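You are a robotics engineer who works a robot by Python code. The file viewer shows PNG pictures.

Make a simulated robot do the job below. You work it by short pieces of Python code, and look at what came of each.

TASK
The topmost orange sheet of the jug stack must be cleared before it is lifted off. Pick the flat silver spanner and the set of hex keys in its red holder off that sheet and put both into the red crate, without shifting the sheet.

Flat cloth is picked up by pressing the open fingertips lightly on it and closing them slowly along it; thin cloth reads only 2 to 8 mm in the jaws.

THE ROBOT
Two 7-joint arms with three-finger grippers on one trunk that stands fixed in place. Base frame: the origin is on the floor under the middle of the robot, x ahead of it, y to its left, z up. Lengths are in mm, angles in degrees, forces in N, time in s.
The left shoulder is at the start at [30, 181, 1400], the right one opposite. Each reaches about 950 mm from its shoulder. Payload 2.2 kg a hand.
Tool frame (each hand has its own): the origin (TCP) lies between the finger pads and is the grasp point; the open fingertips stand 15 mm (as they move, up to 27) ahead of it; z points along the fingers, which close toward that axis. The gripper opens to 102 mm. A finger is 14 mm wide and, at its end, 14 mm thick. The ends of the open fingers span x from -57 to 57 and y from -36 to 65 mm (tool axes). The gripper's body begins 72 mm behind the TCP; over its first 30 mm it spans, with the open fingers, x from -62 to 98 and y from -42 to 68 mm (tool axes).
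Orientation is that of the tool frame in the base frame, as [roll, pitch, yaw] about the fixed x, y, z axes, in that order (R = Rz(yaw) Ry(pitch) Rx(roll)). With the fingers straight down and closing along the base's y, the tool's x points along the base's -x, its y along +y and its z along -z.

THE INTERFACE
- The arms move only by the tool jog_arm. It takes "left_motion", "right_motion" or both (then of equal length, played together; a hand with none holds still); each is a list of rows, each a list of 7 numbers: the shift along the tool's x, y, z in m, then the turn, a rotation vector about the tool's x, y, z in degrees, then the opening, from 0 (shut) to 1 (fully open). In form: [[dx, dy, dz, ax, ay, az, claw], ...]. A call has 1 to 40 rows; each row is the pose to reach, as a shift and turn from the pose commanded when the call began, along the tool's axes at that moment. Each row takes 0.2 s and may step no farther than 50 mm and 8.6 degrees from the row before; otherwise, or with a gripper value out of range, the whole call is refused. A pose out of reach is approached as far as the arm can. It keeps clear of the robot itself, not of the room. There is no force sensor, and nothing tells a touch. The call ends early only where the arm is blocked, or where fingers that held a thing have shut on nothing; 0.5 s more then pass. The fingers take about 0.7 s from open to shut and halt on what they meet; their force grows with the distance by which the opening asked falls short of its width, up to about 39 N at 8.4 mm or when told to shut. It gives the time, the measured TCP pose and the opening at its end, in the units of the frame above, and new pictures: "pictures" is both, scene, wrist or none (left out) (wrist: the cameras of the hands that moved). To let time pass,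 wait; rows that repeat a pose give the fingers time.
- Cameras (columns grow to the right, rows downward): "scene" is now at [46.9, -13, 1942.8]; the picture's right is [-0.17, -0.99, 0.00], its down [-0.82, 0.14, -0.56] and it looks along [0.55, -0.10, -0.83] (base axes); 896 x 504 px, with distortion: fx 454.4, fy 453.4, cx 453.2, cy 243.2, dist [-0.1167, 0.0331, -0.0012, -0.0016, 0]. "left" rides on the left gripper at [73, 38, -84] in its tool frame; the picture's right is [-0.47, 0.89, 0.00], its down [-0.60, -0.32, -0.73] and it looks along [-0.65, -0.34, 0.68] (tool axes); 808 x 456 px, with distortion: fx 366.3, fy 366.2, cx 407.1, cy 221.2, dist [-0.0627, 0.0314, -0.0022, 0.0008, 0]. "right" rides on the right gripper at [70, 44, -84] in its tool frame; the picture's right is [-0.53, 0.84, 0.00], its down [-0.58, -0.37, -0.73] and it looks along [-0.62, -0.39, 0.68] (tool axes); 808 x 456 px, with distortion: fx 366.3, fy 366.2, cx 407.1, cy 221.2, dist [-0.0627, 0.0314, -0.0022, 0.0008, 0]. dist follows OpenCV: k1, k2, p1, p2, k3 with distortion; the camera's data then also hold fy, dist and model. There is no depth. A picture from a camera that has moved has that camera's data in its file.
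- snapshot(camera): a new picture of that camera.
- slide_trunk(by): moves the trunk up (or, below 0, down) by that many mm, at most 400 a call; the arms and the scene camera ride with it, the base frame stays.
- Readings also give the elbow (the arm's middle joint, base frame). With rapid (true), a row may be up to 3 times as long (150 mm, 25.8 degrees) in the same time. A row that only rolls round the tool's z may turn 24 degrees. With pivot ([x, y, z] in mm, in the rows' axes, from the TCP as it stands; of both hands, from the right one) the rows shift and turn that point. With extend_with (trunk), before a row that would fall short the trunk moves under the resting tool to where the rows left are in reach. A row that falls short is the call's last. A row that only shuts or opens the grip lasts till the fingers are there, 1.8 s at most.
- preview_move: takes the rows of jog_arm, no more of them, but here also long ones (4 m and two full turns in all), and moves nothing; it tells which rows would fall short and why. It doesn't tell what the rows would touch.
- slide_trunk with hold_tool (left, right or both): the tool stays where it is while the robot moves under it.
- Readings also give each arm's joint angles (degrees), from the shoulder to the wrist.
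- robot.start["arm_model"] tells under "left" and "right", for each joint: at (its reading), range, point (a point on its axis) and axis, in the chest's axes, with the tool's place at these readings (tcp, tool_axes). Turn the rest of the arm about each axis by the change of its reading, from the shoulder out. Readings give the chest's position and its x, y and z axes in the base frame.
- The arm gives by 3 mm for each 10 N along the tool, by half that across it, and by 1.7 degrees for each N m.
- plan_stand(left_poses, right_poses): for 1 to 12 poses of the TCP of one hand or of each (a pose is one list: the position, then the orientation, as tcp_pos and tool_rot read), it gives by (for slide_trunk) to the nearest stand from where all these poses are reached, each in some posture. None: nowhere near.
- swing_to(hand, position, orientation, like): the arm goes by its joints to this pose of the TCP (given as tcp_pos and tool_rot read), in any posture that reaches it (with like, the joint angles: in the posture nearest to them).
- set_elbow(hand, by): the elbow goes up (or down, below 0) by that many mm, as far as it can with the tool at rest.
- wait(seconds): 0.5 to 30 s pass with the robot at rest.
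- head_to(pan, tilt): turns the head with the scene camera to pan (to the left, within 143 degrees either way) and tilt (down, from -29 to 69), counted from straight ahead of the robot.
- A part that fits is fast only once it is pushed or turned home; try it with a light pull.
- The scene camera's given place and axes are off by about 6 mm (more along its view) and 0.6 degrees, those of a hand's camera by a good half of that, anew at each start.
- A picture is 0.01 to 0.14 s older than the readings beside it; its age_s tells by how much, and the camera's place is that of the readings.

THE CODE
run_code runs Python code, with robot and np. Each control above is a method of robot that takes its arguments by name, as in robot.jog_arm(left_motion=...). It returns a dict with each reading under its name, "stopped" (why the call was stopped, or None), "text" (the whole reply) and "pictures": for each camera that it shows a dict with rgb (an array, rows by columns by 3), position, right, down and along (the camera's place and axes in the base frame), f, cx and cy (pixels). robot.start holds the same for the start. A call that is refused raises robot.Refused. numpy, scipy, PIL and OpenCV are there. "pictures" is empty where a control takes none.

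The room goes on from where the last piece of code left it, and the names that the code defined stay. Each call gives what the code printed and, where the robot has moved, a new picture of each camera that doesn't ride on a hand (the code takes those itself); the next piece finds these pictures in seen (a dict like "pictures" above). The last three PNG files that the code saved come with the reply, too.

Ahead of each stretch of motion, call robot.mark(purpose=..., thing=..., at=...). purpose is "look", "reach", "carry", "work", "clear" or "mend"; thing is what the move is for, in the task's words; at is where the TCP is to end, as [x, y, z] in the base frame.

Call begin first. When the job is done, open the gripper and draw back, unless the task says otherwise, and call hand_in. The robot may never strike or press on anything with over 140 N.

Request:
begin()

```text
The code runs in /workdir/runs/start0.
clock: 0.0
left_tcp_pos: [445.5, 287.0, 1558.6]
left_tool_rot: [180.0, -0.1, 179.9]
left_opening: 100.2
left_joint angles: [-4.7, 3.3, 2.6, 85.0, -20.0, 90.7, 4.7]
left_elbow: [94.7, 300.6, 1748.8]
right_tcp_pos: [320.9, -377.2, 1553.3]
right_tool_rot: [-179.9, -0.1, -180.0]
right_opening: 99.6
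right_joint angles: [10.3, -19.1, 10.9, 94.5, -19.7, 89.8, -10.9]
right_elbow: [-15.2, -297.2, 1748.9]
trunk travel left (down, up): [-484.0, 56.0]
chest position: [2.5, -0.6, 1397.7]
chest axes: [[1.0, -0.0004, -0.0018], [0.0004, 1.0, 0.0002], [0.0018, -0.0002, 1.0]]
head pan, tilt: [-9.8, 55.9]
at 0 s; pictures: scene
```

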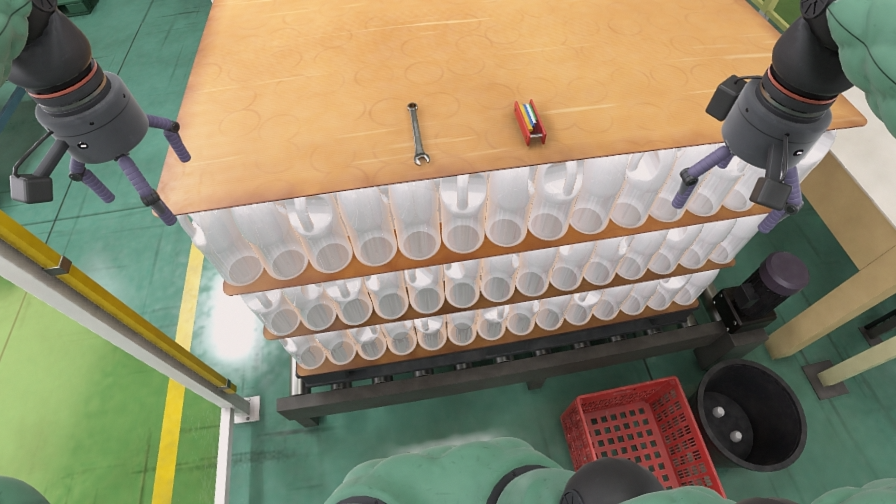

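```python
from PIL import Image
import cv2, json
s=robot.start
for k,v in s.items():
    if k not in('pictures',): print(k, v)
P={}
for c in ['scene','left','right']:
    r=robot.snapshot(camera=c)
    p=r['pictures'][c]; P[c]=p
    print({k:v for k,v in p.items() if k!='rgb'})
    im=Image.fromarray(p['rgb']); im.resize((im.width*2,im.height*2),Image.LANCZOS).save(c+'0.png')
```

```text
stopped None
text clock: 0.0
left_tcp_pos: [445.5, 287.0, 1558.6]
left_tool_rot: [180.0, -0.1, 179.9]
left_opening: 100.2
left_joint angles: [-4.7, 3.3, 2.6, 85.0, -20.0, 90.7, 4.7]
left_elbow: [94.7, 300.6, 1748.8]
right_tcp_pos: [320.9, -377.2, 1553.3]
right_tool_rot: [-179.9, -0.1, -180.0]
right_opening: 99.6
right_joint angles: [10.3, -19.1, 10.9, 94.5, -19.7, 89.8, -10.9]
right_elbow: [-15.2, -297.2, 1748.9]
trunk travel left (down, up): [-484.0, 56.0]
chest position: [2.5, -0.6, 1397.7]
chest axes: [[1.0, -0.0004, -0.0018], [0.0004, 1.0, 0.0002], [0.0018, -0.0002, 1.0]]
head pan, tilt: [-9.8, 55.9]
clock 0.0
left_tcp_pos [445.5, 287.0, 1558.6]
left_tool_rot [180.0, -0.1, 179.9]
left_opening 100.2
left_joint angles [-4.7, 3.3, 2.6, 85.0, -20.0, 90.7, 4.7]
left_elbow [94.7, 300.6, 1748.8]
right_tcp_pos [320.9, -377.2, 1553.3]
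right_tool_rot [-179.9, -0.1, -180.0]
right_opening 99.6
right_joint angles [10.3, -19.1, 10.9, 94.5, -19.7, 89.8, -10.9]
right_elbow [-15.2, -297.2, 1748.9]
trunk travel left (down, up) [-484.0, 56.0]
chest position [2.5, -0.6, 1397.7]
chest axes [[1.0, -0.0004, -0.0018], [0.0004, 1.0, 0.0002], [0.0018, -0.0002, 1.0]]
head pan, tilt [-9.8, 55.9]
arm_model {'left': {'at': [-4.7, 3.33, 2.59, 85.04, -19.99, 90.66, 4.74], 'range': [[-129.0, 129.0], [-84.0, 118.0], [-26.0, 95.0], [2.0, 147.0], [-164.0, 164.0], [-115.0, 115.0], [-172.0, 172.0]], 'point': [[27.8, 124.0, -156.0], [27.5, 181.5, 1.4], [38.0, 244.8, 177.2], [94.7, 302.9, 350.2], [205.4, 306.8, 387.4], [439.6, 287.3, 390.8], [439.8, 287.3, 320.8]], 'axis': [[-0.0017, 0.3431, 0.9393], [0.0825, 0.9362, -0.3418], [0.0825, 0.9362, -0.3418], [0.0825, 0.9362, -0.3418], [-0.9965, 0.0826, -0.0142], [0.0826, 0.9966, 0.0], [-0.0026, 0.0002, 1.0]], 'slides': [False, False, False, False, False, False, False], 'tcp': [440.2, 287.3, 162.3], 'tool_axes': [[-1.0, 0.0, -0.0026], [0.0, 1.0, -0.0002], [0.0026, -0.0002, -1.0]]}, 'right': {'at': [10.29, -19.07, 10.93, 94.53, -19.71, 89.85, -10.87], 'range': [[-129.0, 129.0], [-84.0, 118.0], [-26.0, 95.0], [2.0, 147.0], [-164.0, 164.0], [-115.0, 115.0], [-172.0, 172.0]], 'point': [[27.8, -123.6, -155.9], [27.5, -181.0, 1.4], [-33.0, -231.4, 171.3], [-22.4, -298.6, 349.8], [83.8, -332.1, 385.5], [314.6, -376.6, 385.5], [314.8, -376.6, 315.5]], 'axis': [[0.0017, 0.3427, -0.9394], [0.178, 0.9243, 0.3376], [0.178, 0.9243, 0.3376], [0.178, 0.9243, 0.3376], [0.982, -0.189, -0.0001], [0.189, 0.982, 0.0004], [0.0026, -0.0001, -1.0]], 'slides': [False, False, False, False, False, False, False], 'tcp': [315.2, -376.6, 157.0], 'tool_axes': [[-1.0, 0.0004, -0.0026], [0.0004, 1.0, -0.0001], [0.0026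, -0.0001, -1.0]]}}
{'position': array([  46.9,  -13. , 1942.8]), 'right': array([-1.707e-01, -9.853e-01,  1.000e-04]), 'down': array([-0.8167,  0.1414, -0.5594]), 'along': array([ 0.5512, -0.0956, -0.8289]), 'f': 454.4, 'cx': 453.2, 'cy': 243.2, 'fy': 453.4, 'dist': array([-0.1167,  0.0331, -0.0012, -0.0016,  0.    ]), 'model': 'radial', 'age_s': 0.047}
{'position': array([ 371.6,  326.1, 1642.3]), 'right': array([0.4655, 0.8851, 0.    ]), 'down': array([ 0.6044, -0.3178,  0.7305]), 'along': array([ 0.6466, -0.34  , -0.6829]), 'f': 366.3, 'cx': 407.1, 'cy': 221.2, 'fy': 366.2, 'dist': array([-0.0627,  0.0314, -0.0022,  0.0008,  0.    ]), 'model': 'radial', 'age_s': 0.029}
{'position': array([ 250.5, -332. , 1636.3]), 'right': array([ 0.5357,  0.8444, -0.0021]), 'down': array([ 0.5771, -0.3643,  0.7309]), 'along': array([ 0.6164, -0.3927, -0.6825]), 'f': 366.3, 'cx': 407.1, 'cy': 221.2, 'fy': 366.2, 'dist': array([-0.0627,  0.0314, -0.0022,  0.0008,  0.    ]), 'model': 'radial', 'age_s': 0.036}
at 0 s; pictures: scene0.png, left0.png, right0.png
```

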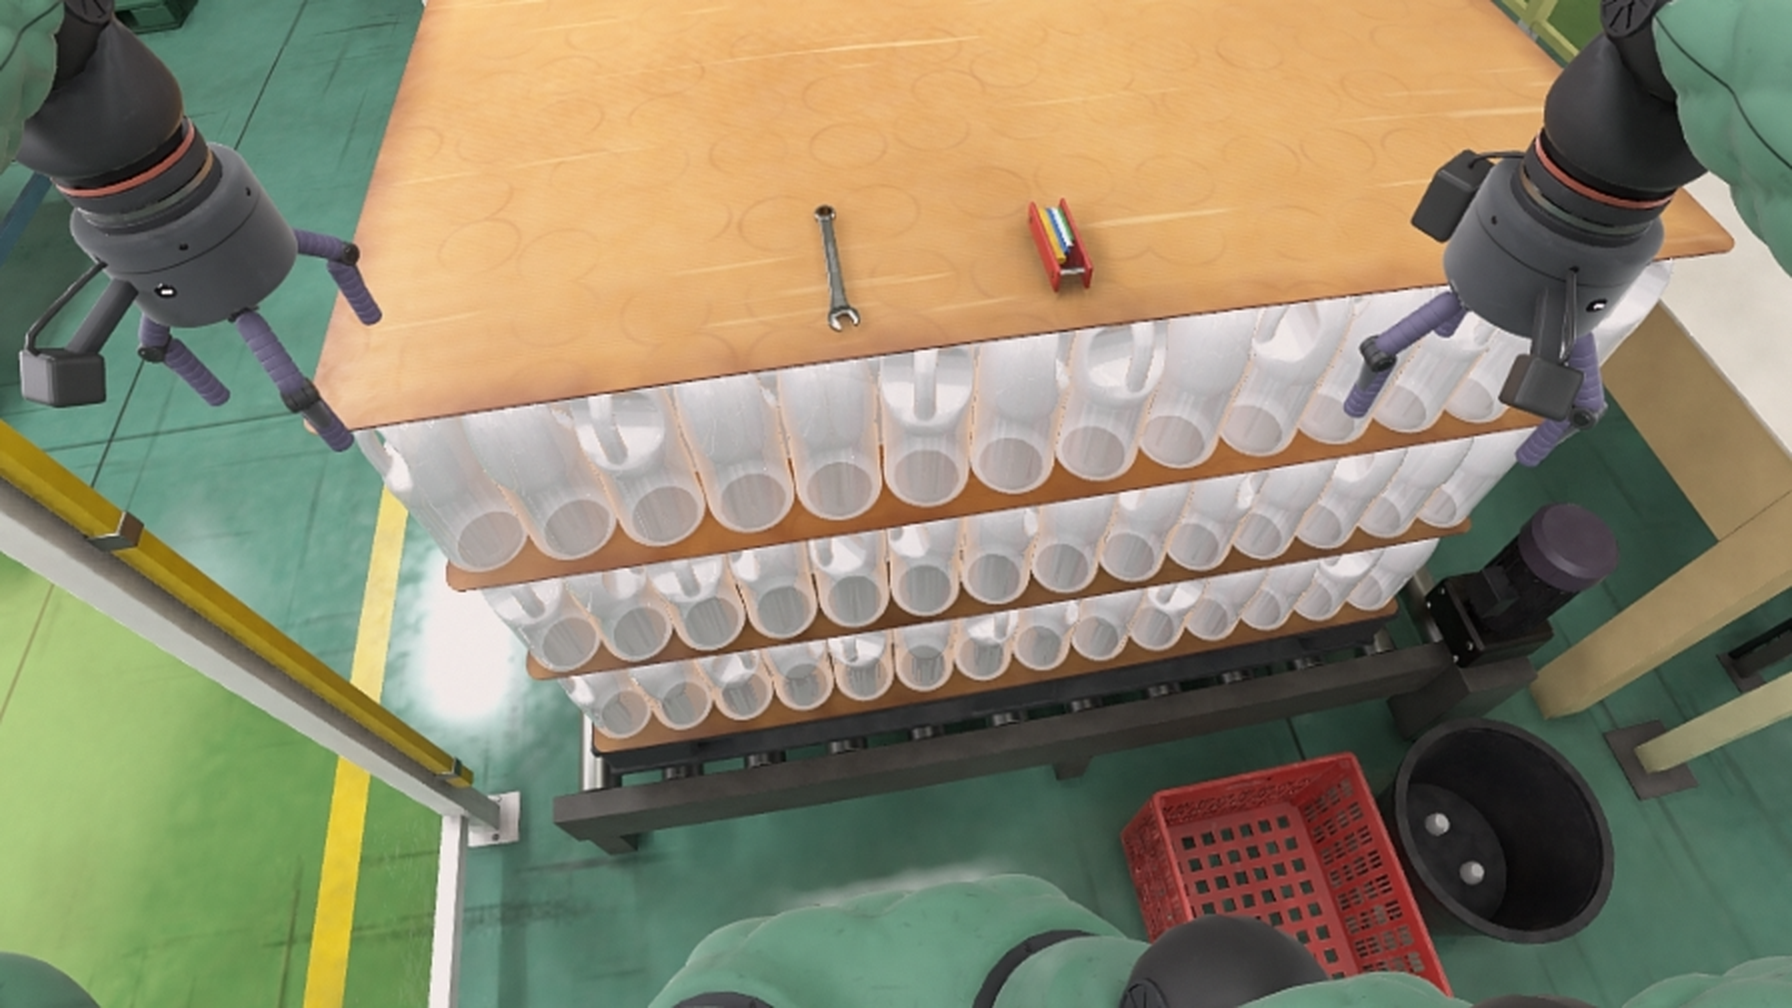

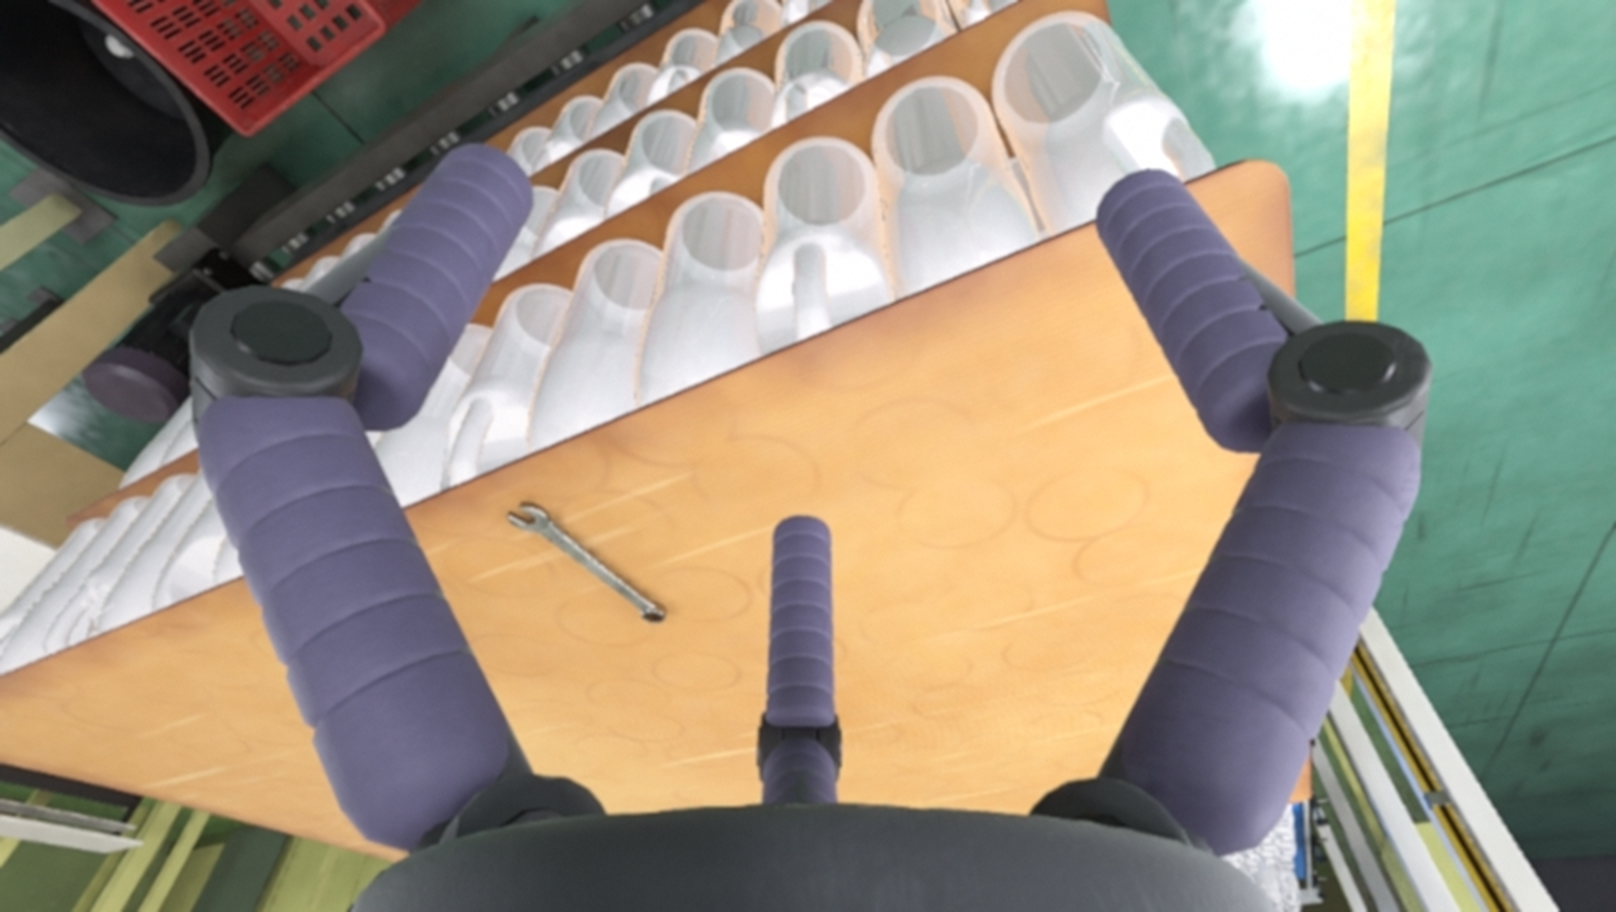

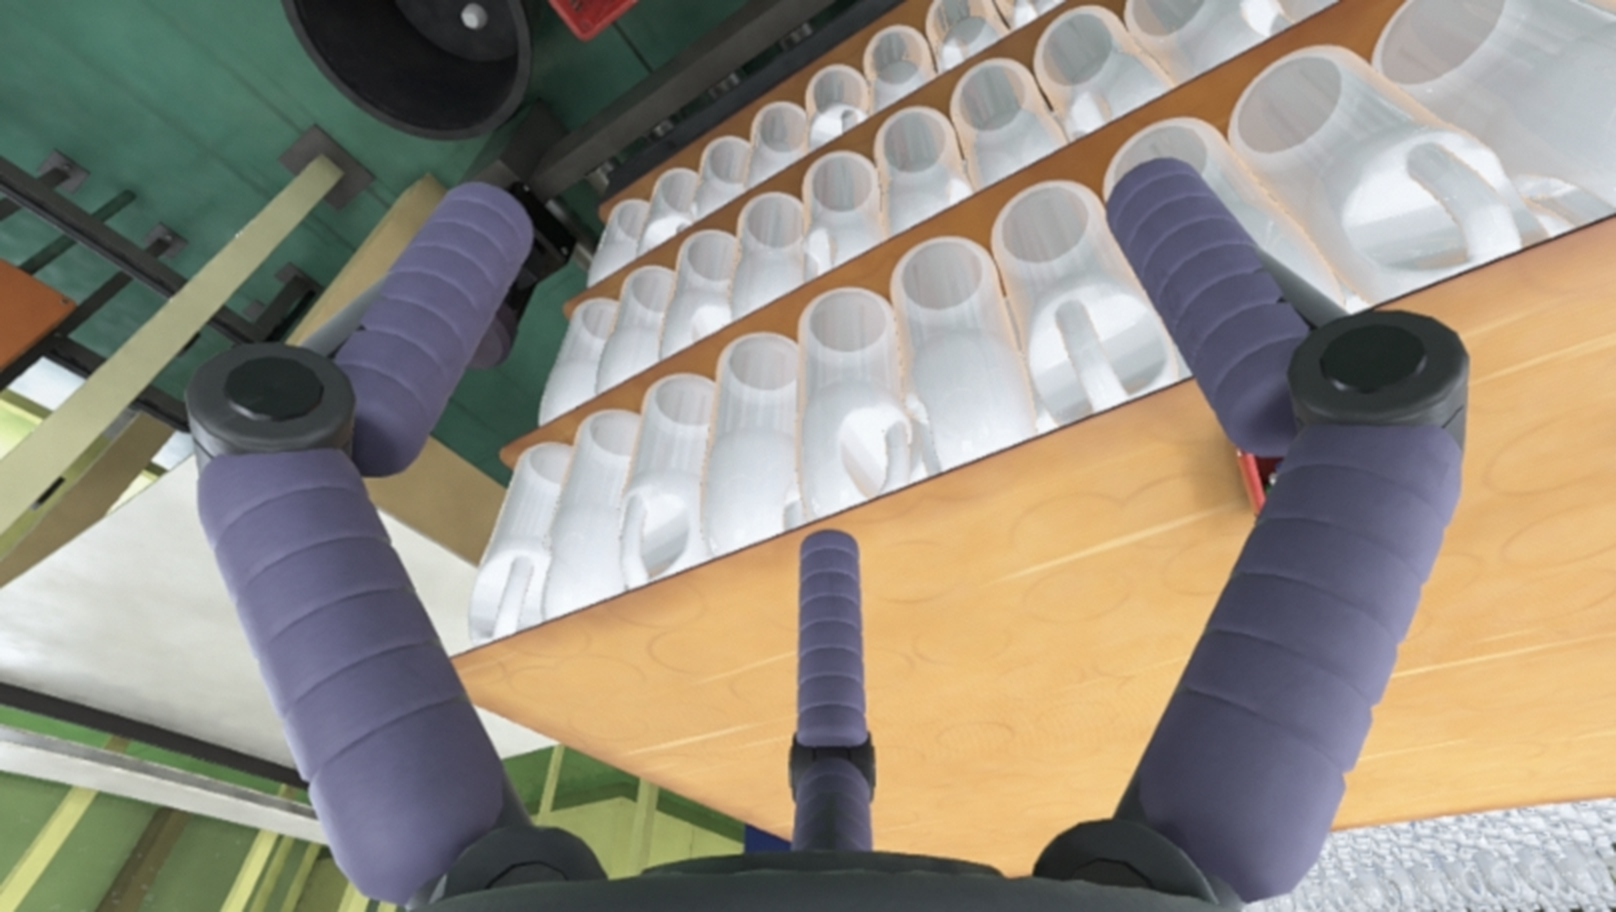

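```python
from scipy.spatial.transform import Rotation as Rot
def K(p): return np.array([[p['f'],0,p['cx']],[0,p.get('fy',p['f']),p['cy']],[0,0,1.]])
def ray(p,uv):
    n=cv2.undistortPointsIter(np.array([[uv]],float),K(p),np.array(p['dist']),None,None,(3,100,1e-9))[0,0]
    d=n[0]*p['right']+n[1]*p['down']+p['along']; return np.array(p['position'],float),d/np.linalg.norm(d)
def onz(p,uv,z):
    o,d=ray(p,uv); return o+d*(z-o[2])/d[2]
def tri(*obs):
    A=np.zeros((3,3));b=np.zeros(3);rs=[]
    for p,uv in obs:
        o,d=ray(p,uv);M=np.eye(3)-np.outer(d,d);A+=M;b+=M@o;rs.append((o,M))
    X=np.linalg.solve(A,b); return X.round(1),[round(float(np.linalg.norm(M@(X-o))),1) for o,M in rs]
def proj(p,X):
    X=np.atleast_2d(np.array(X,float))-p['position']
    C=np.stack([X@p['right'],X@p['down'],X@p['along']],1)
    return cv2.projectPoints(C,np.zeros(3),np.zeros(3),K(p),np.array(p['dist']))[0][:,0]
def crop(p,x0,y0,x1,y1,s,name=None,grid=10):
    im=np.array(Image.fromarray(p['rgb']).crop((x0,y0,x1,y1)).resize(((x1-x0)*s,(y1-y0)*s),Image.BICUBIC))
    for x in range(-(-x0//grid)*grid,x1,grid):
        X=int((x-x0+.5)*s); cv2.line(im,(X,0),(X,8),(0,0,255),1); cv2.putText(im,str(x),(X-12,20),0,.4,(0,0,255),1)
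    for y in range(-(-y0//grid)*grid,y1,grid):
        Y=int((y-y0+.5)*s); cv2.line(im,(0,Y),(8,Y),(0,0,255),1); cv2.putText(im,str(y),(10,Y+4),0,.4,(0,0,255),1)
    if name: Image.fromarray(im).save(name)
    return im
crop(P['scene'],390,85,570,185,8,'a.png')
crop(P['left'],240,235,350,325,10,'b.png')
crop(P['scene'],540,340,830,504,5,'c.png',20)
```

```text
at 0 s; pictures: a.png, b.png, c.png
```

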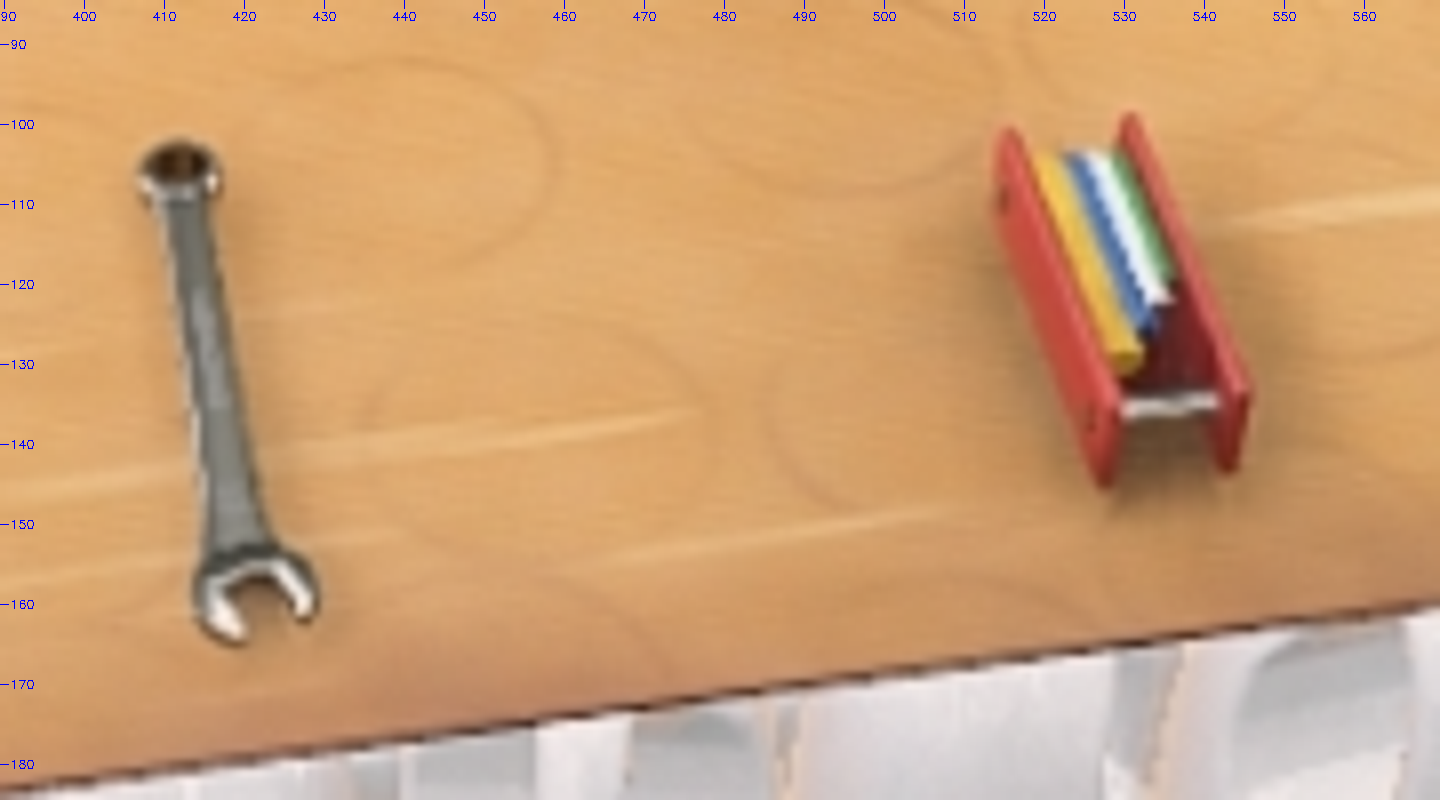

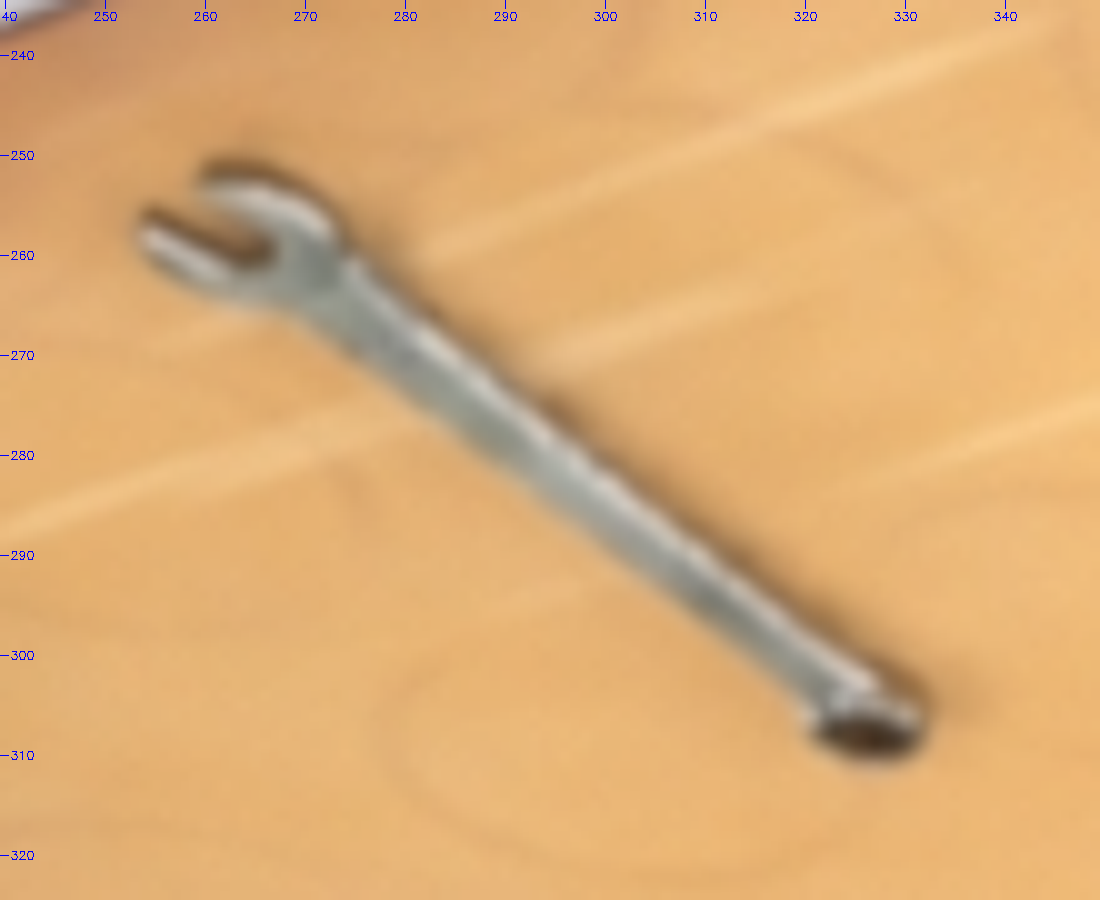

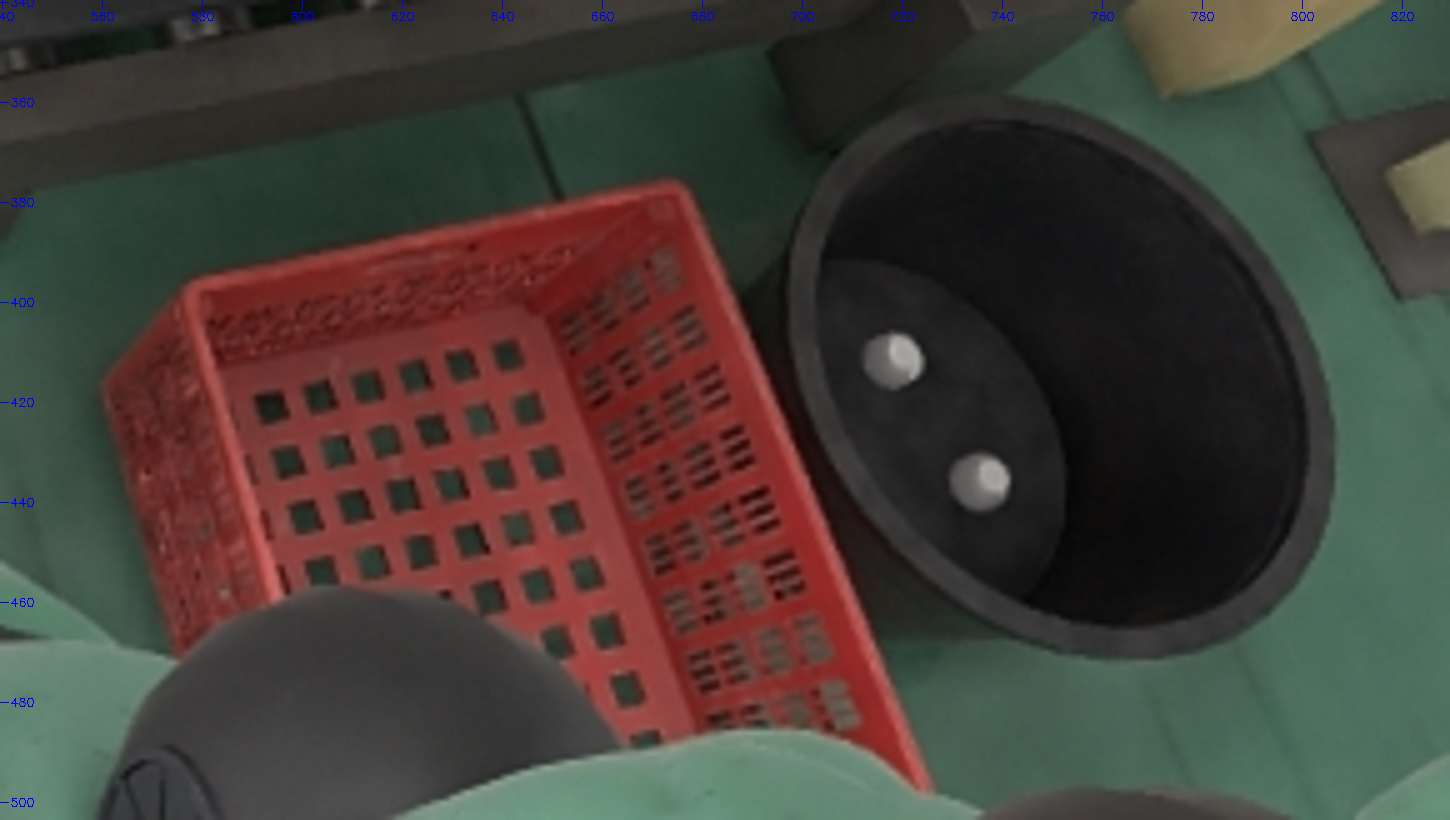

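```python
S,L,R=P['scene'],P['left'],P['right']
print('ring',tri((S,(412,105)),(L,(326.3,308))))
print('jaw root',tri((S,(421.5,156)),(L,(266.5,260.5))))
print('jaw tip',tri((S,(419,164)),(L,(260,253))),tri((S,(428,161.5)),(L,(254,258))))
print('sheet corner L',tri((S,(153,214)),(L,(640,83))))
print('sheet corner R',tri((S,(866,123)),(R,(222,335))))
print('crate corner',tri((S,(675.5,376)),(L,(123,68))),tri((S,(675.5,376)),(R,(291.5,20))),tri((S,(675.5,376)),(L,(123,68)),(R,(291.5,20))))
print('ball', tri((S,(718,411.5)),(R,(236.5,7.5))),tri((S,(718,411.5)),(L,(58,22))))
crop(P['left'],0,0,240,110,6,'b.png',20)
crop(P['right'],590,200,680,280,10,'a.png')
```

```text
ring (array([ 807.1,  -59. , 1326.5]), [4.9, 4.9])
jaw root (array([ 659.9,  -58.8, 1322.7]), [5.0, 5.0])
jaw tip (array([ 639.3,  -51.4, 1324.6]), [4.1, 4.1]) (array([ 644.5,  -68.9, 1323.5]), [3.7, 3.7])
sheet corner L (array([ 623.3,  449.3, 1308.4]), [3.1, 3.1])
sheet corner R (array([  741.4, -1246.9,  1205.4]), [13.9, 13.9])
crate corner (array([ 398.5, -935. ,  271.4]), [8.4, 8.4]) (array([ 379.1, -849.7,  424.9]), [8.2, 8.2]) (array([ 395.6, -903.5,  307.4]), [15.0, 7.5, 9.6])
ball (array([  264.6, -1106.6,   158.9]), [11.3, 11.3]) (array([  213.3, -1016.7,   265.9]), [41.3, 41.3])
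at 0 s; pictures: b.png, a.png
```

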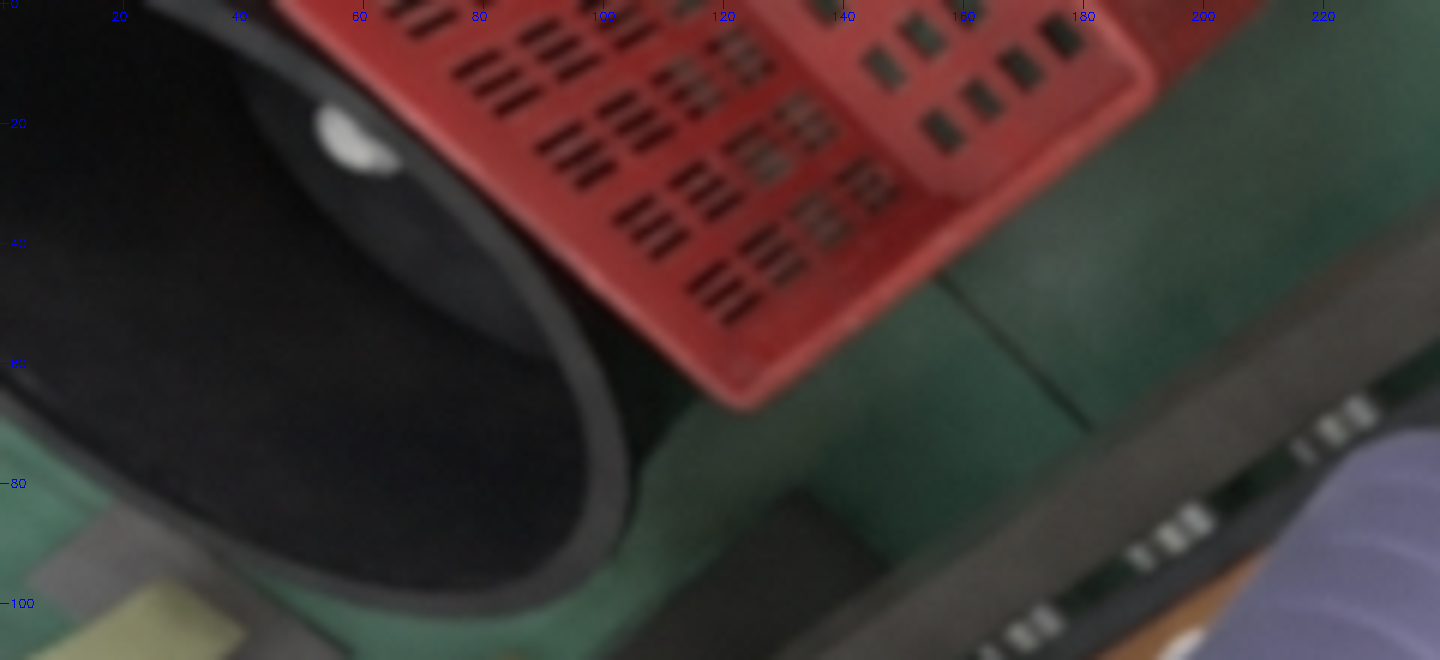

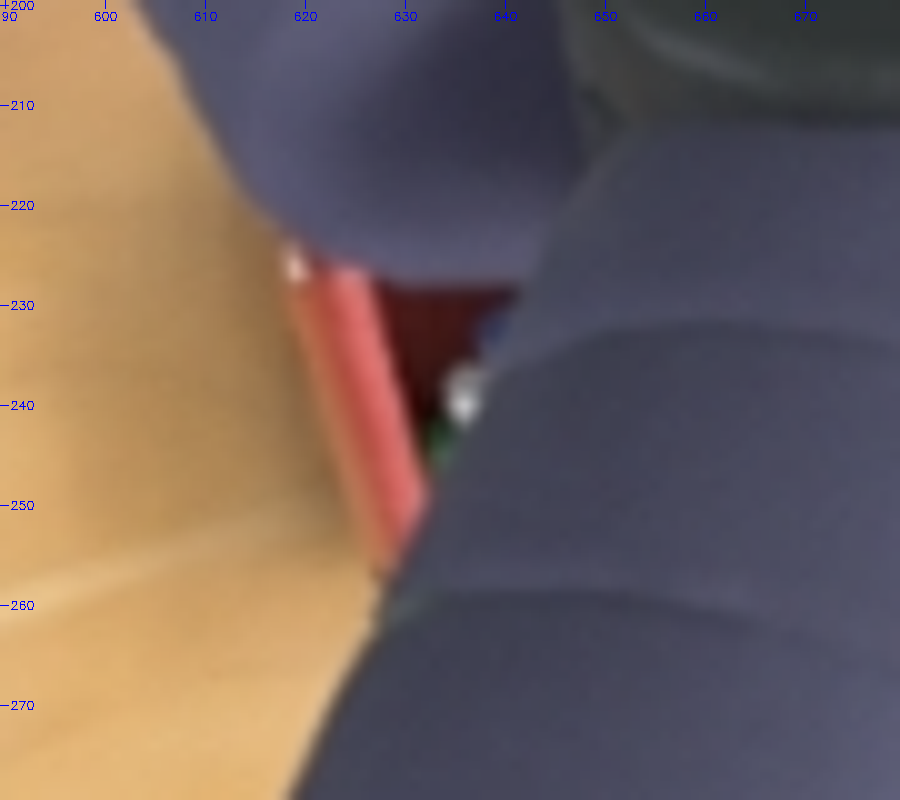

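```python
np.set_printoptions(precision=1,suppress=True)
print('crate near-left rim',tri((S,(576.5,397)),(L,(191.5,13))))
print('crate floor hole',tri((S,(641,410.5)),(L,(156,21.5))))
for z in (280,300,320):
    print(z,[onz(S,u,z) for u in [(576.5,397),(675.5,376),(726,497),(595,461)]])
print('floor',[onz(S,u,0) for u in [(560,417),(574,470)]],[onz(S,u,10) for u in [(647,400),(679,486),(641,410.5),(645,421),(631,412.5)]])
print('sheet edge',[onz(S,u,1318) for u in [(180,214),(390,183),(570,160),(720,143),(860,126)]])
print('sheet edge L',[onz(L,u,1318) for u in [(600,88),(400,171),(210,250),(5,336)]])
print('sheet edge R',[onz(R,u,1318) for u in [(800,109),(590,191),(400,264),(230,328)]])
print('hex bottom',[onz(S,u,1320) for u in [(527.5,145.5),(543,143.5)]],'top',[onz(S,u,1348) for u in [(515.5,100.5),(531,99),(529,136),(544.5,134)]])
print('conveyor',[onz(S,u,z) for z in (200,300) for u in [(278,400),(720,322)]])
print('post',onz(S,(240,410),0))
print(proj(S,[R['position'],L['position'],[320.9+70,-377.2+44,1636]]))
for z in (40,60,100,150,200):
  for xy in [(150,-650),(150,-700),(200,-650)]:
    print(z,xy,robot.plan_stand(right_poses=[[xy[0],xy[1],z,180,0,180]])['text'][:300].replace('\n',' | '))
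```

```text
crate near-left rim (array([ 394.5, -526.1,  285.7]), [9.6, 9.6])
crate floor hole (array([ 348. , -881.6,  -21.6]), [10.0, 10.0])
280 [array([ 404. , -533.9,  280. ]), array([ 404.1, -935.9,  280. ]), array([ -31.4, -939.5,  280. ]), array([ 177. , -531.2,  280. ])]
300 [array([ 399.7, -527.6,  300. ]), array([ 399.8, -924.8,  300. ]), array([ -30.4, -928.4,  300. ]), array([ 175.4, -524.9,  300. ])]
320 [array([ 395.4, -521.4,  320. ]), array([ 395.5, -913.7,  320. ]), array([ -29.5, -917.2,  320. ]), array([ 173.8, -518.7,  320. ])]
floor [array([ 396.3, -527.6,    0. ]), array([ 183.1, -524.7,    0. ])] [array([ 388.4, -916.8,   10. ]), array([  36.5, -917.8,   10. ]), array([ 351.4, -874.1,   10. ]), array([ 306.3, -874.9,   10. ]), array([ 352.4, -828.3,   10. ])]
sheet edge [array([ 608.9,  390. , 1318. ]), array([ 613.2,    6.1, 1318. ]), array([ 614.2, -339. , 1318. ]), array([ 613.8, -669.6, 1318. ]), array([  618.4, -1041.9,  1318. ])]
sheet edge L [array([ 600.6,  411.9, 1318. ]), array([ 601.3,  196.2, 1318. ]), array([ 600.5, -116. , 1318. ]), array([ 602.5, -728.8, 1318. ])]
sheet edge R [array([ 608.3, -105.6, 1318. ]), array([ 609.5, -304.4, 1318. ]), array([ 609.7, -572.9, 1318. ]), array([ 610.5, -962.3, 1318. ])]
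hex bottom [array([ 663.6, -267.4, 1320. ]), array([ 664.2, -299.3, 1320. ])] top [array([ 767.2, -267. , 1348. ]), array([ 767.1, -299.8, 1348. ]), array([ 660.5, -265.7, 1348. ]), array([ 661.2, -296.8, 1348. ])]
conveyor [array([601.7, 573.4, 200. ]), array([  603.1, -1278.9,   200. ]), array([569.9, 539.8, 300. ]), array([  571.2, -1206.2,   300. ])]
post [645.1 804.8   0. ]
[[756.1 199.7]
 [ 40.6 190.8]
 [688.4 101.5]]
40 (150, -650) by: None
40 (150, -700) by: None
40 (200, -650) by: None
60 (150, -650) by: None
60 (150, -700) by: None
60 (200, -650) by: None
100 (150, -650) by: None
100 (150, -700) by: None
100 (200, -650) by: None
150 (150, -650) by: None
150 (150, -700) by: None
150 (200, -650) by: None
200 (150, -650) by: None
200 (150, -700) by: None
200 (200, -650) by: None
at 0 s; pictures: scene
```

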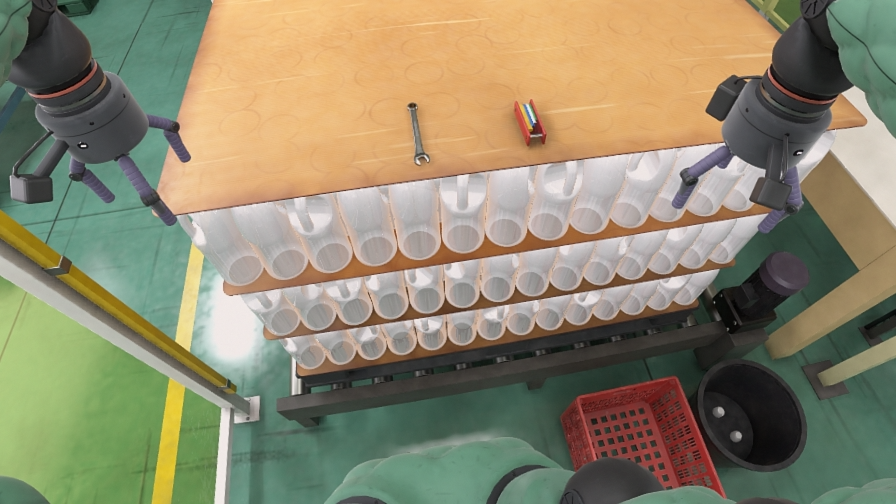

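```python
from scipy.optimize import least_squares, minimize
AM=robot.start['arm_model']
CA=np.array(robot.start['chest axes']).T; CP=np.array(robot.start['chest position'])
def fk(q,hand='right',dz=0,pts=False):
    m=AM[hand]; Rm=np.eye(3); t=np.zeros(3); ps=[]
    for i in range(7):
        a=np.array(m['axis'][i]);a=a/np.linalg.norm(a);p=np.array(m['point'][i])
        ps.append(Rm@p+t)
        Ri=Rot.from_rotvec(a*np.radians(q[i]-m['at'][i])).as_matrix()
        t=t+Rm@(p-Ri@p); Rm=Rm@Ri
    pos=CA@(Rm@np.array(m['tcp'])+t)+CP+[0,0,dz]; Ro=CA@Rm@np.array(m['tool_axes']).T
    if pts: return pos,Ro,np.array([CA@p+CP+[0,0,dz] for p in ps])
    return pos,Ro
rng=np.array(AM['right']['range'])
def rpy(Rm): return Rot.from_matrix(Rm).as_euler('xyz',degrees=True)
def RM(e): return Rot.from_euler('xyz',e,degrees=True).as_matrix()
def ik(pos,Ro,q0,dz=0,hand='right',w=0.02):
    q0=np.clip(np.array(q0,float),rng[:,0]+1.1,rng[:,1]-1.1)
    def f(q):
        p,Rr=fk(q,hand,dz); return np.r_[p-pos,Rot.from_matrix(Rr@Ro.T).as_rotvec()*300,w*(q-q0)]
    r=least_squares(f,q0,bounds=(rng[:,0]+1,rng[:,1]-1)); return r.x,np.linalg.norm(r.fun[:6])
q0=np.array(AM['right']['at'])
print(fk(q0,pts=True))
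rs=np.random.RandomState(0)
for xy in [(100,-620),(100,-680),(100,-720),(200,-650)]:
    best=[]
    for k in range(6):
        qi=np.array([80,80,40,20,0,20,0])+rs.randn(7)*15
        r=minimize(lambda q:fk(q,dz=-484)[0][2]/10,np.clip(qi,rng[:,0]+2,rng[:,1]-2),bounds=rng+[2,-2],constraints={'type':'eq','fun':lambda q:(fk(q,dz=-484)[0][:2]-xy)/10},method='SLSQP')
        if r.success: best.append((r.fun,r.x))
    if best:
        q=min(best,key=lambda b:b[0])[1]; p,Ro,ps=fk(q,dz=-484,pts=True); print(xy,q,p,Ro[:,2].round(2).tolist(),ps.round().tolist())
for z in (230,260,300,350,400):
  for xy in [(100,-650),(100,-700)]:
    print(z,xy,robot.plan_stand(right_poses=[[xy[0],xy[1],z,180,0,180]])['text'][:300].replace('\n',' | '))
```

```text
(array([ 317.8, -377.4, 1554.1]), array([[-1.,  0.,  0.],
       [ 0.,  1.,  0.],
       [-0.,  0., -1.]]), array([[  30. , -124.2, 1241.7],
       [  29.9, -181.6, 1399. ],
       [ -30.3, -232. , 1569. ],
       [ -19.4, -299.3, 1747.5],
       [  86.9, -332.8, 1783. ],
       [ 317.6, -377.4, 1782.6],
       [ 317.7, -377.4, 1712.6]]))
(100, -620) [ 84.3 116.    8.5  17.7  -0.1  -6.3  -2.8] [ 100.  -620.    80.3] [0.07, -0.4, -0.91] [[30.0, -124.0, 758.0], [30.0, -182.0, 915.0], [47.0, -311.0, 780.0], [60.0, -388.0, 606.0], [70.0, -457.0, 512.0], [84.0, -528.0, 289.0], [89.0, -556.0, 225.0]]
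(100, -680) [ 84.6 116.    3.5  17.7  -0.1  -6.3   6.4] [ 100. -680.  110.] [0.07, -0.48, -0.87] [[30.0, -124.0, 758.0], [30.0, -182.0, 915.0], [46.0, -311.0, 780.0], [59.0, -403.0, 614.0], [69.0, -480.0, 526.0], [84.0, -570.0, 310.0], [89.0, -604.0, 249.0]]
(100, -720) [ 84.8 116.    0.   17.7  -0.1  -6.3  -2.2] [ 100.  -720.   133.6] [0.07, -0.53, -0.84] [[30.0, -124.0, 758.0], [30.0, -182.0, 915.0], [45.0, -311.0, 780.0], [59.0, -413.0, 619.0], [68.0, -495.0, 537.0], [84.0, -598.0, 326.0], [89.0, -636.0, 267.0]]
(200, -650) [ 76.6 116.    4.7  17.7  -0.1  -6.3 -23.1] [ 200.  -650.   107.9] [0.17, -0.45, -0.88] [[30.0, -124.0, 758.0], [30.0, -182.0, 915.0], [69.0, -307.0, 782.0], [101.0, -393.0, 614.0], [125.0, -466.0, 526.0], [161.0, -548.0, 309.0], [173.0, -579.0, 247.0]]
230 (100, -650) by: None
230 (100, -700) by: None
260 (100, -650) by: None
260 (100, -700) by: None
300 (100, -650) by: -400.0
300 (100, -700) by: None
350 (100, -650) by: -400.0
350 (100, -700) by: -400.0
400 (100, -650) by: -400.0
400 (100, -700) by: -400.0
at 0 s; pictures: scene
```

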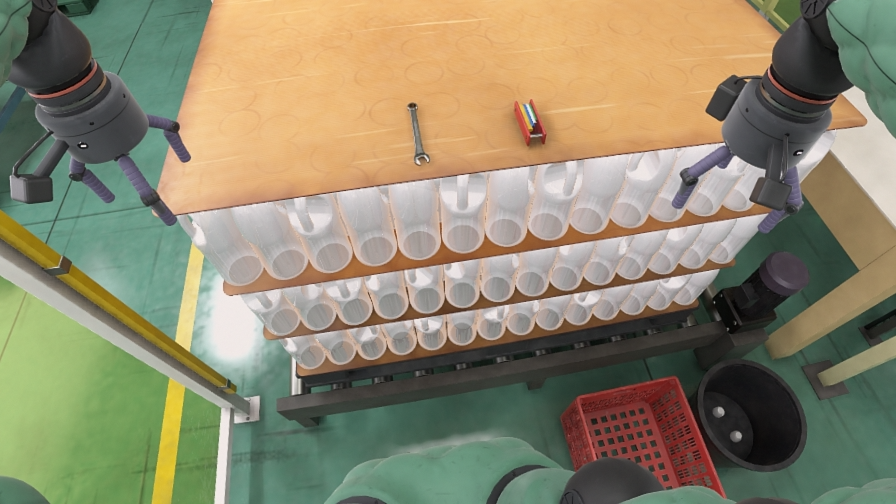

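```python
from scipy.interpolate import CubicSpline, PchipInterpolator
from scipy.spatial.transform import Slerp
cmd={'p':np.array(robot.start['right_tcp_pos']),'R':RM(robot.start['right_tool_rot']),'g':1.0}
DOWN=RM([180,0,180])
def mkpath(wps,n=None,vmax=45,amax=7.5):
    # wps: list of (pos,R,g); smooth path from the commanded pose
    W=[(cmd['p'],cmd['R'],cmd['g'])]+[(np.array(p,float),Rr,g) for p,Rr,g in wps]
    ps=np.array([w[0] for w in W]); rv=np.array([Rot.from_matrix(cmd['R'].T@w[1]).as_rotvec() for w in W]); gs=np.array([w[2] for w in W])
    d=np.maximum(np.linalg.norm(np.diff(ps,axis=0),axis=1)/vmax,np.degrees(np.linalg.norm(np.diff(rv,axis=0),axis=1))/amax)+1e-3
    s=np.r_[0,np.cumsum(d)]
    f=PchipInterpolator(s/s[-1],np.c_[ps,rv,gs])
    N=n or max(3,int(np.ceil(s[-1]))+2)
    while True:
        k=np.arange(N)+.5; ramp=min(3,N/2); v=np.minimum(1,np.minimum(k,N-k)/ramp); u=np.cumsum(v)/v.sum()
        Y=f(np.r_[0,u])
        if np.linalg.norm(np.diff(Y[:,:3],axis=0),axis=1).max()<=min(49,vmax*1.08) and np.degrees(np.linalg.norm(np.diff(Y[:,3:6],axis=0),axis=1)).max()<8.3: break
        N+=1
    return [(y[:3],cmd['R']@Rot.from_rotvec(y[3:6]).as_matrix(),float(np.clip(y[6],0,1))) for y in Y[1:]]
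def rows(path):
    return [[*map(float,cmd['R'].T@(p-cmd['p'])/1000),*map(float,np.degrees(Rot.from_matrix(cmd['R'].T@Rr).as_rotvec())),g] for p,Rr,g in path]
LOG=[]
def show(r):
    for k in ['stopped','clock','right_tcp_pos','right_tool_rot','right_opening','right_joint angles','right_elbow','trunk travel left (down, up)','left_tcp_pos']: print(k,r.get(k))
def play(path,pictures='both',**kw):
    r=robot.jog_arm(right_motion=rows(path),pictures=pictures,**kw)
    cmd['p'],cmd['R'],cmd['g']=path[-1]; LOG.append(r); show(r); print('cmd',cmd['p']); return r
def save(p,name,s=2):
    im=Image.fromarray(p['rgb']); im.resize((im.width*s,im.height*s),Image.LANCZOS).save(name)
for x in (690,705,720,735):
    pa=mkpath([([600,-140,1470],DOWN,.6),([x,-62,1400],DOWN,.45),([x,-62,1345],DOWN,.45)])
    print(x,len(pa),robot.preview_move(right_motion=rows(pa))['text'])
    print(robot.plan_stand(right_poses=[[x,-62,1345,180,0,180]])['text'])
    for dz in (0,56): print(ik(np.array([x,-62,1345]),DOWN,q0,dz))
print([onz(S,(725,97),z) for z in (1640,1660,1680,1700)])
```

```text
690 17 every row is in reach
by: None
(array([-14.6,  56. ,   4.5,  42.6, -19.5,  82.6,  18.1]), np.float64(0.022590561222542462))
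(array([-13.1,  55.9,   7.9,  46.3, -20.2,  75.5,  19.1]), np.float64(0.017713387764045657))
705 18 every row is in reach
by: None
(array([-14.3,  62.1,   0.6,  36.3, -19.5,  86.3,  16.5]), np.float64(0.03398611782804297))
(array([-12.8,  61.1,   4.6,  41. , -19.9,  78.6,  17.7]), np.float64(0.024148314144797192))
720 19 right hand would fall short: row 15, 16 (row 15: the arm is stretched; short by 8.0 mm and 0.0 degrees; another posture of the arm reaches the last pose; with extend_with the robot looks for a place from which the rows are in reach)
by: None
(array([-14. ,  71.5,  -5.5,  26.6, -19.5,  92.3,  14.1]), np.float64(0.08306537769332599))
(array([-12.5,  67.6,   0.2,  34.4, -19.7,  82.7,  15.9]), np.float64(0.03826197211336983))
735 19 right hand would fall short: row 15, 16, 17, 18, 19 (row 15: the arm is stretched; short by 28.0 mm and 0.0 degrees; the last pose is in reach with the trunk moved by 50.0 mm; with extend_with the robot looks for a place from which the rows are in reach)
by: None
(array([-13.8,  80.2, -11.4,  17.8, -19.7,  96.9,  11.8]), np.float64(8.09614033656742))
(array([-12.3,  79.5,  -7.9,  22.5, -19.6,  90.3,  12.9]), np.float64(0.1609778938533445))
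[array([ 388.5, -376.3, 1640. ]), array([ 365.9, -352.3, 1660. ]), array([ 343.4, -328.3, 1680. ]), array([ 320.8, -304.3, 1700. ])]
at 0 s; pictures: scene
```

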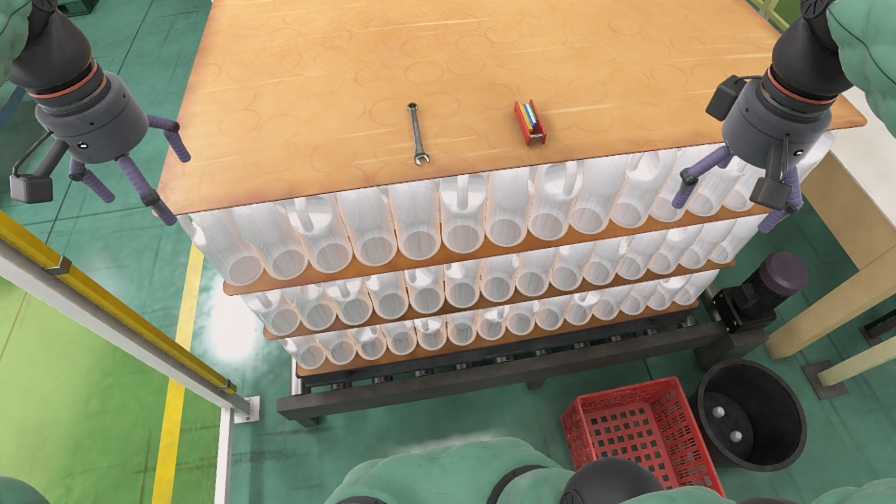

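```python
robot.mark(purpose='reach',thing='flat silver spanner',at=[705,-62,1350])
r1=play(mkpath([([620,-125,1465],DOWN,.45)]))
R1=r1['pictures']['right'];S1=r1['pictures']['scene']
save(R1,'a.png'); print({k:v for k,v in R1.items() if k!='rgb'}); print(S1['position'])
```

```text
stopped None
clock 3.8
right_tcp_pos [617.8, -124.1, 1466.8]
right_tool_rot [-179.8, 0.1, 179.8]
right_opening 44.6
right_joint angles [-15.0, 32.5, 10.3, 54.8, -19.5, 87.7, 16.8]
right_elbow [274.9, -212.9, 1674.3]
trunk travel left (down, up) [-484.0, 56.0]
left_tcp_pos [445.2, 287.7, 1556.9]
cmd [ 620. -125. 1465.]
{'position': array([ 548.6,  -78.9, 1551.8]), 'right': array([0.5, 0.8, 0. ]), 'down': array([ 0.6, -0.4,  0.7]), 'along': array([ 0.6, -0.4, -0.7]), 'f': 366.3, 'cx': 407.1, 'cy': 221.2, 'fy': 366.2, 'dist': array([-0.1,  0. , -0. ,  0. ,  0. ]), 'model': 'radial', 'age_s': 0.017}
[  49.1  -11.6 1942.8]
at 4 s; pictures: scene, a.png
```

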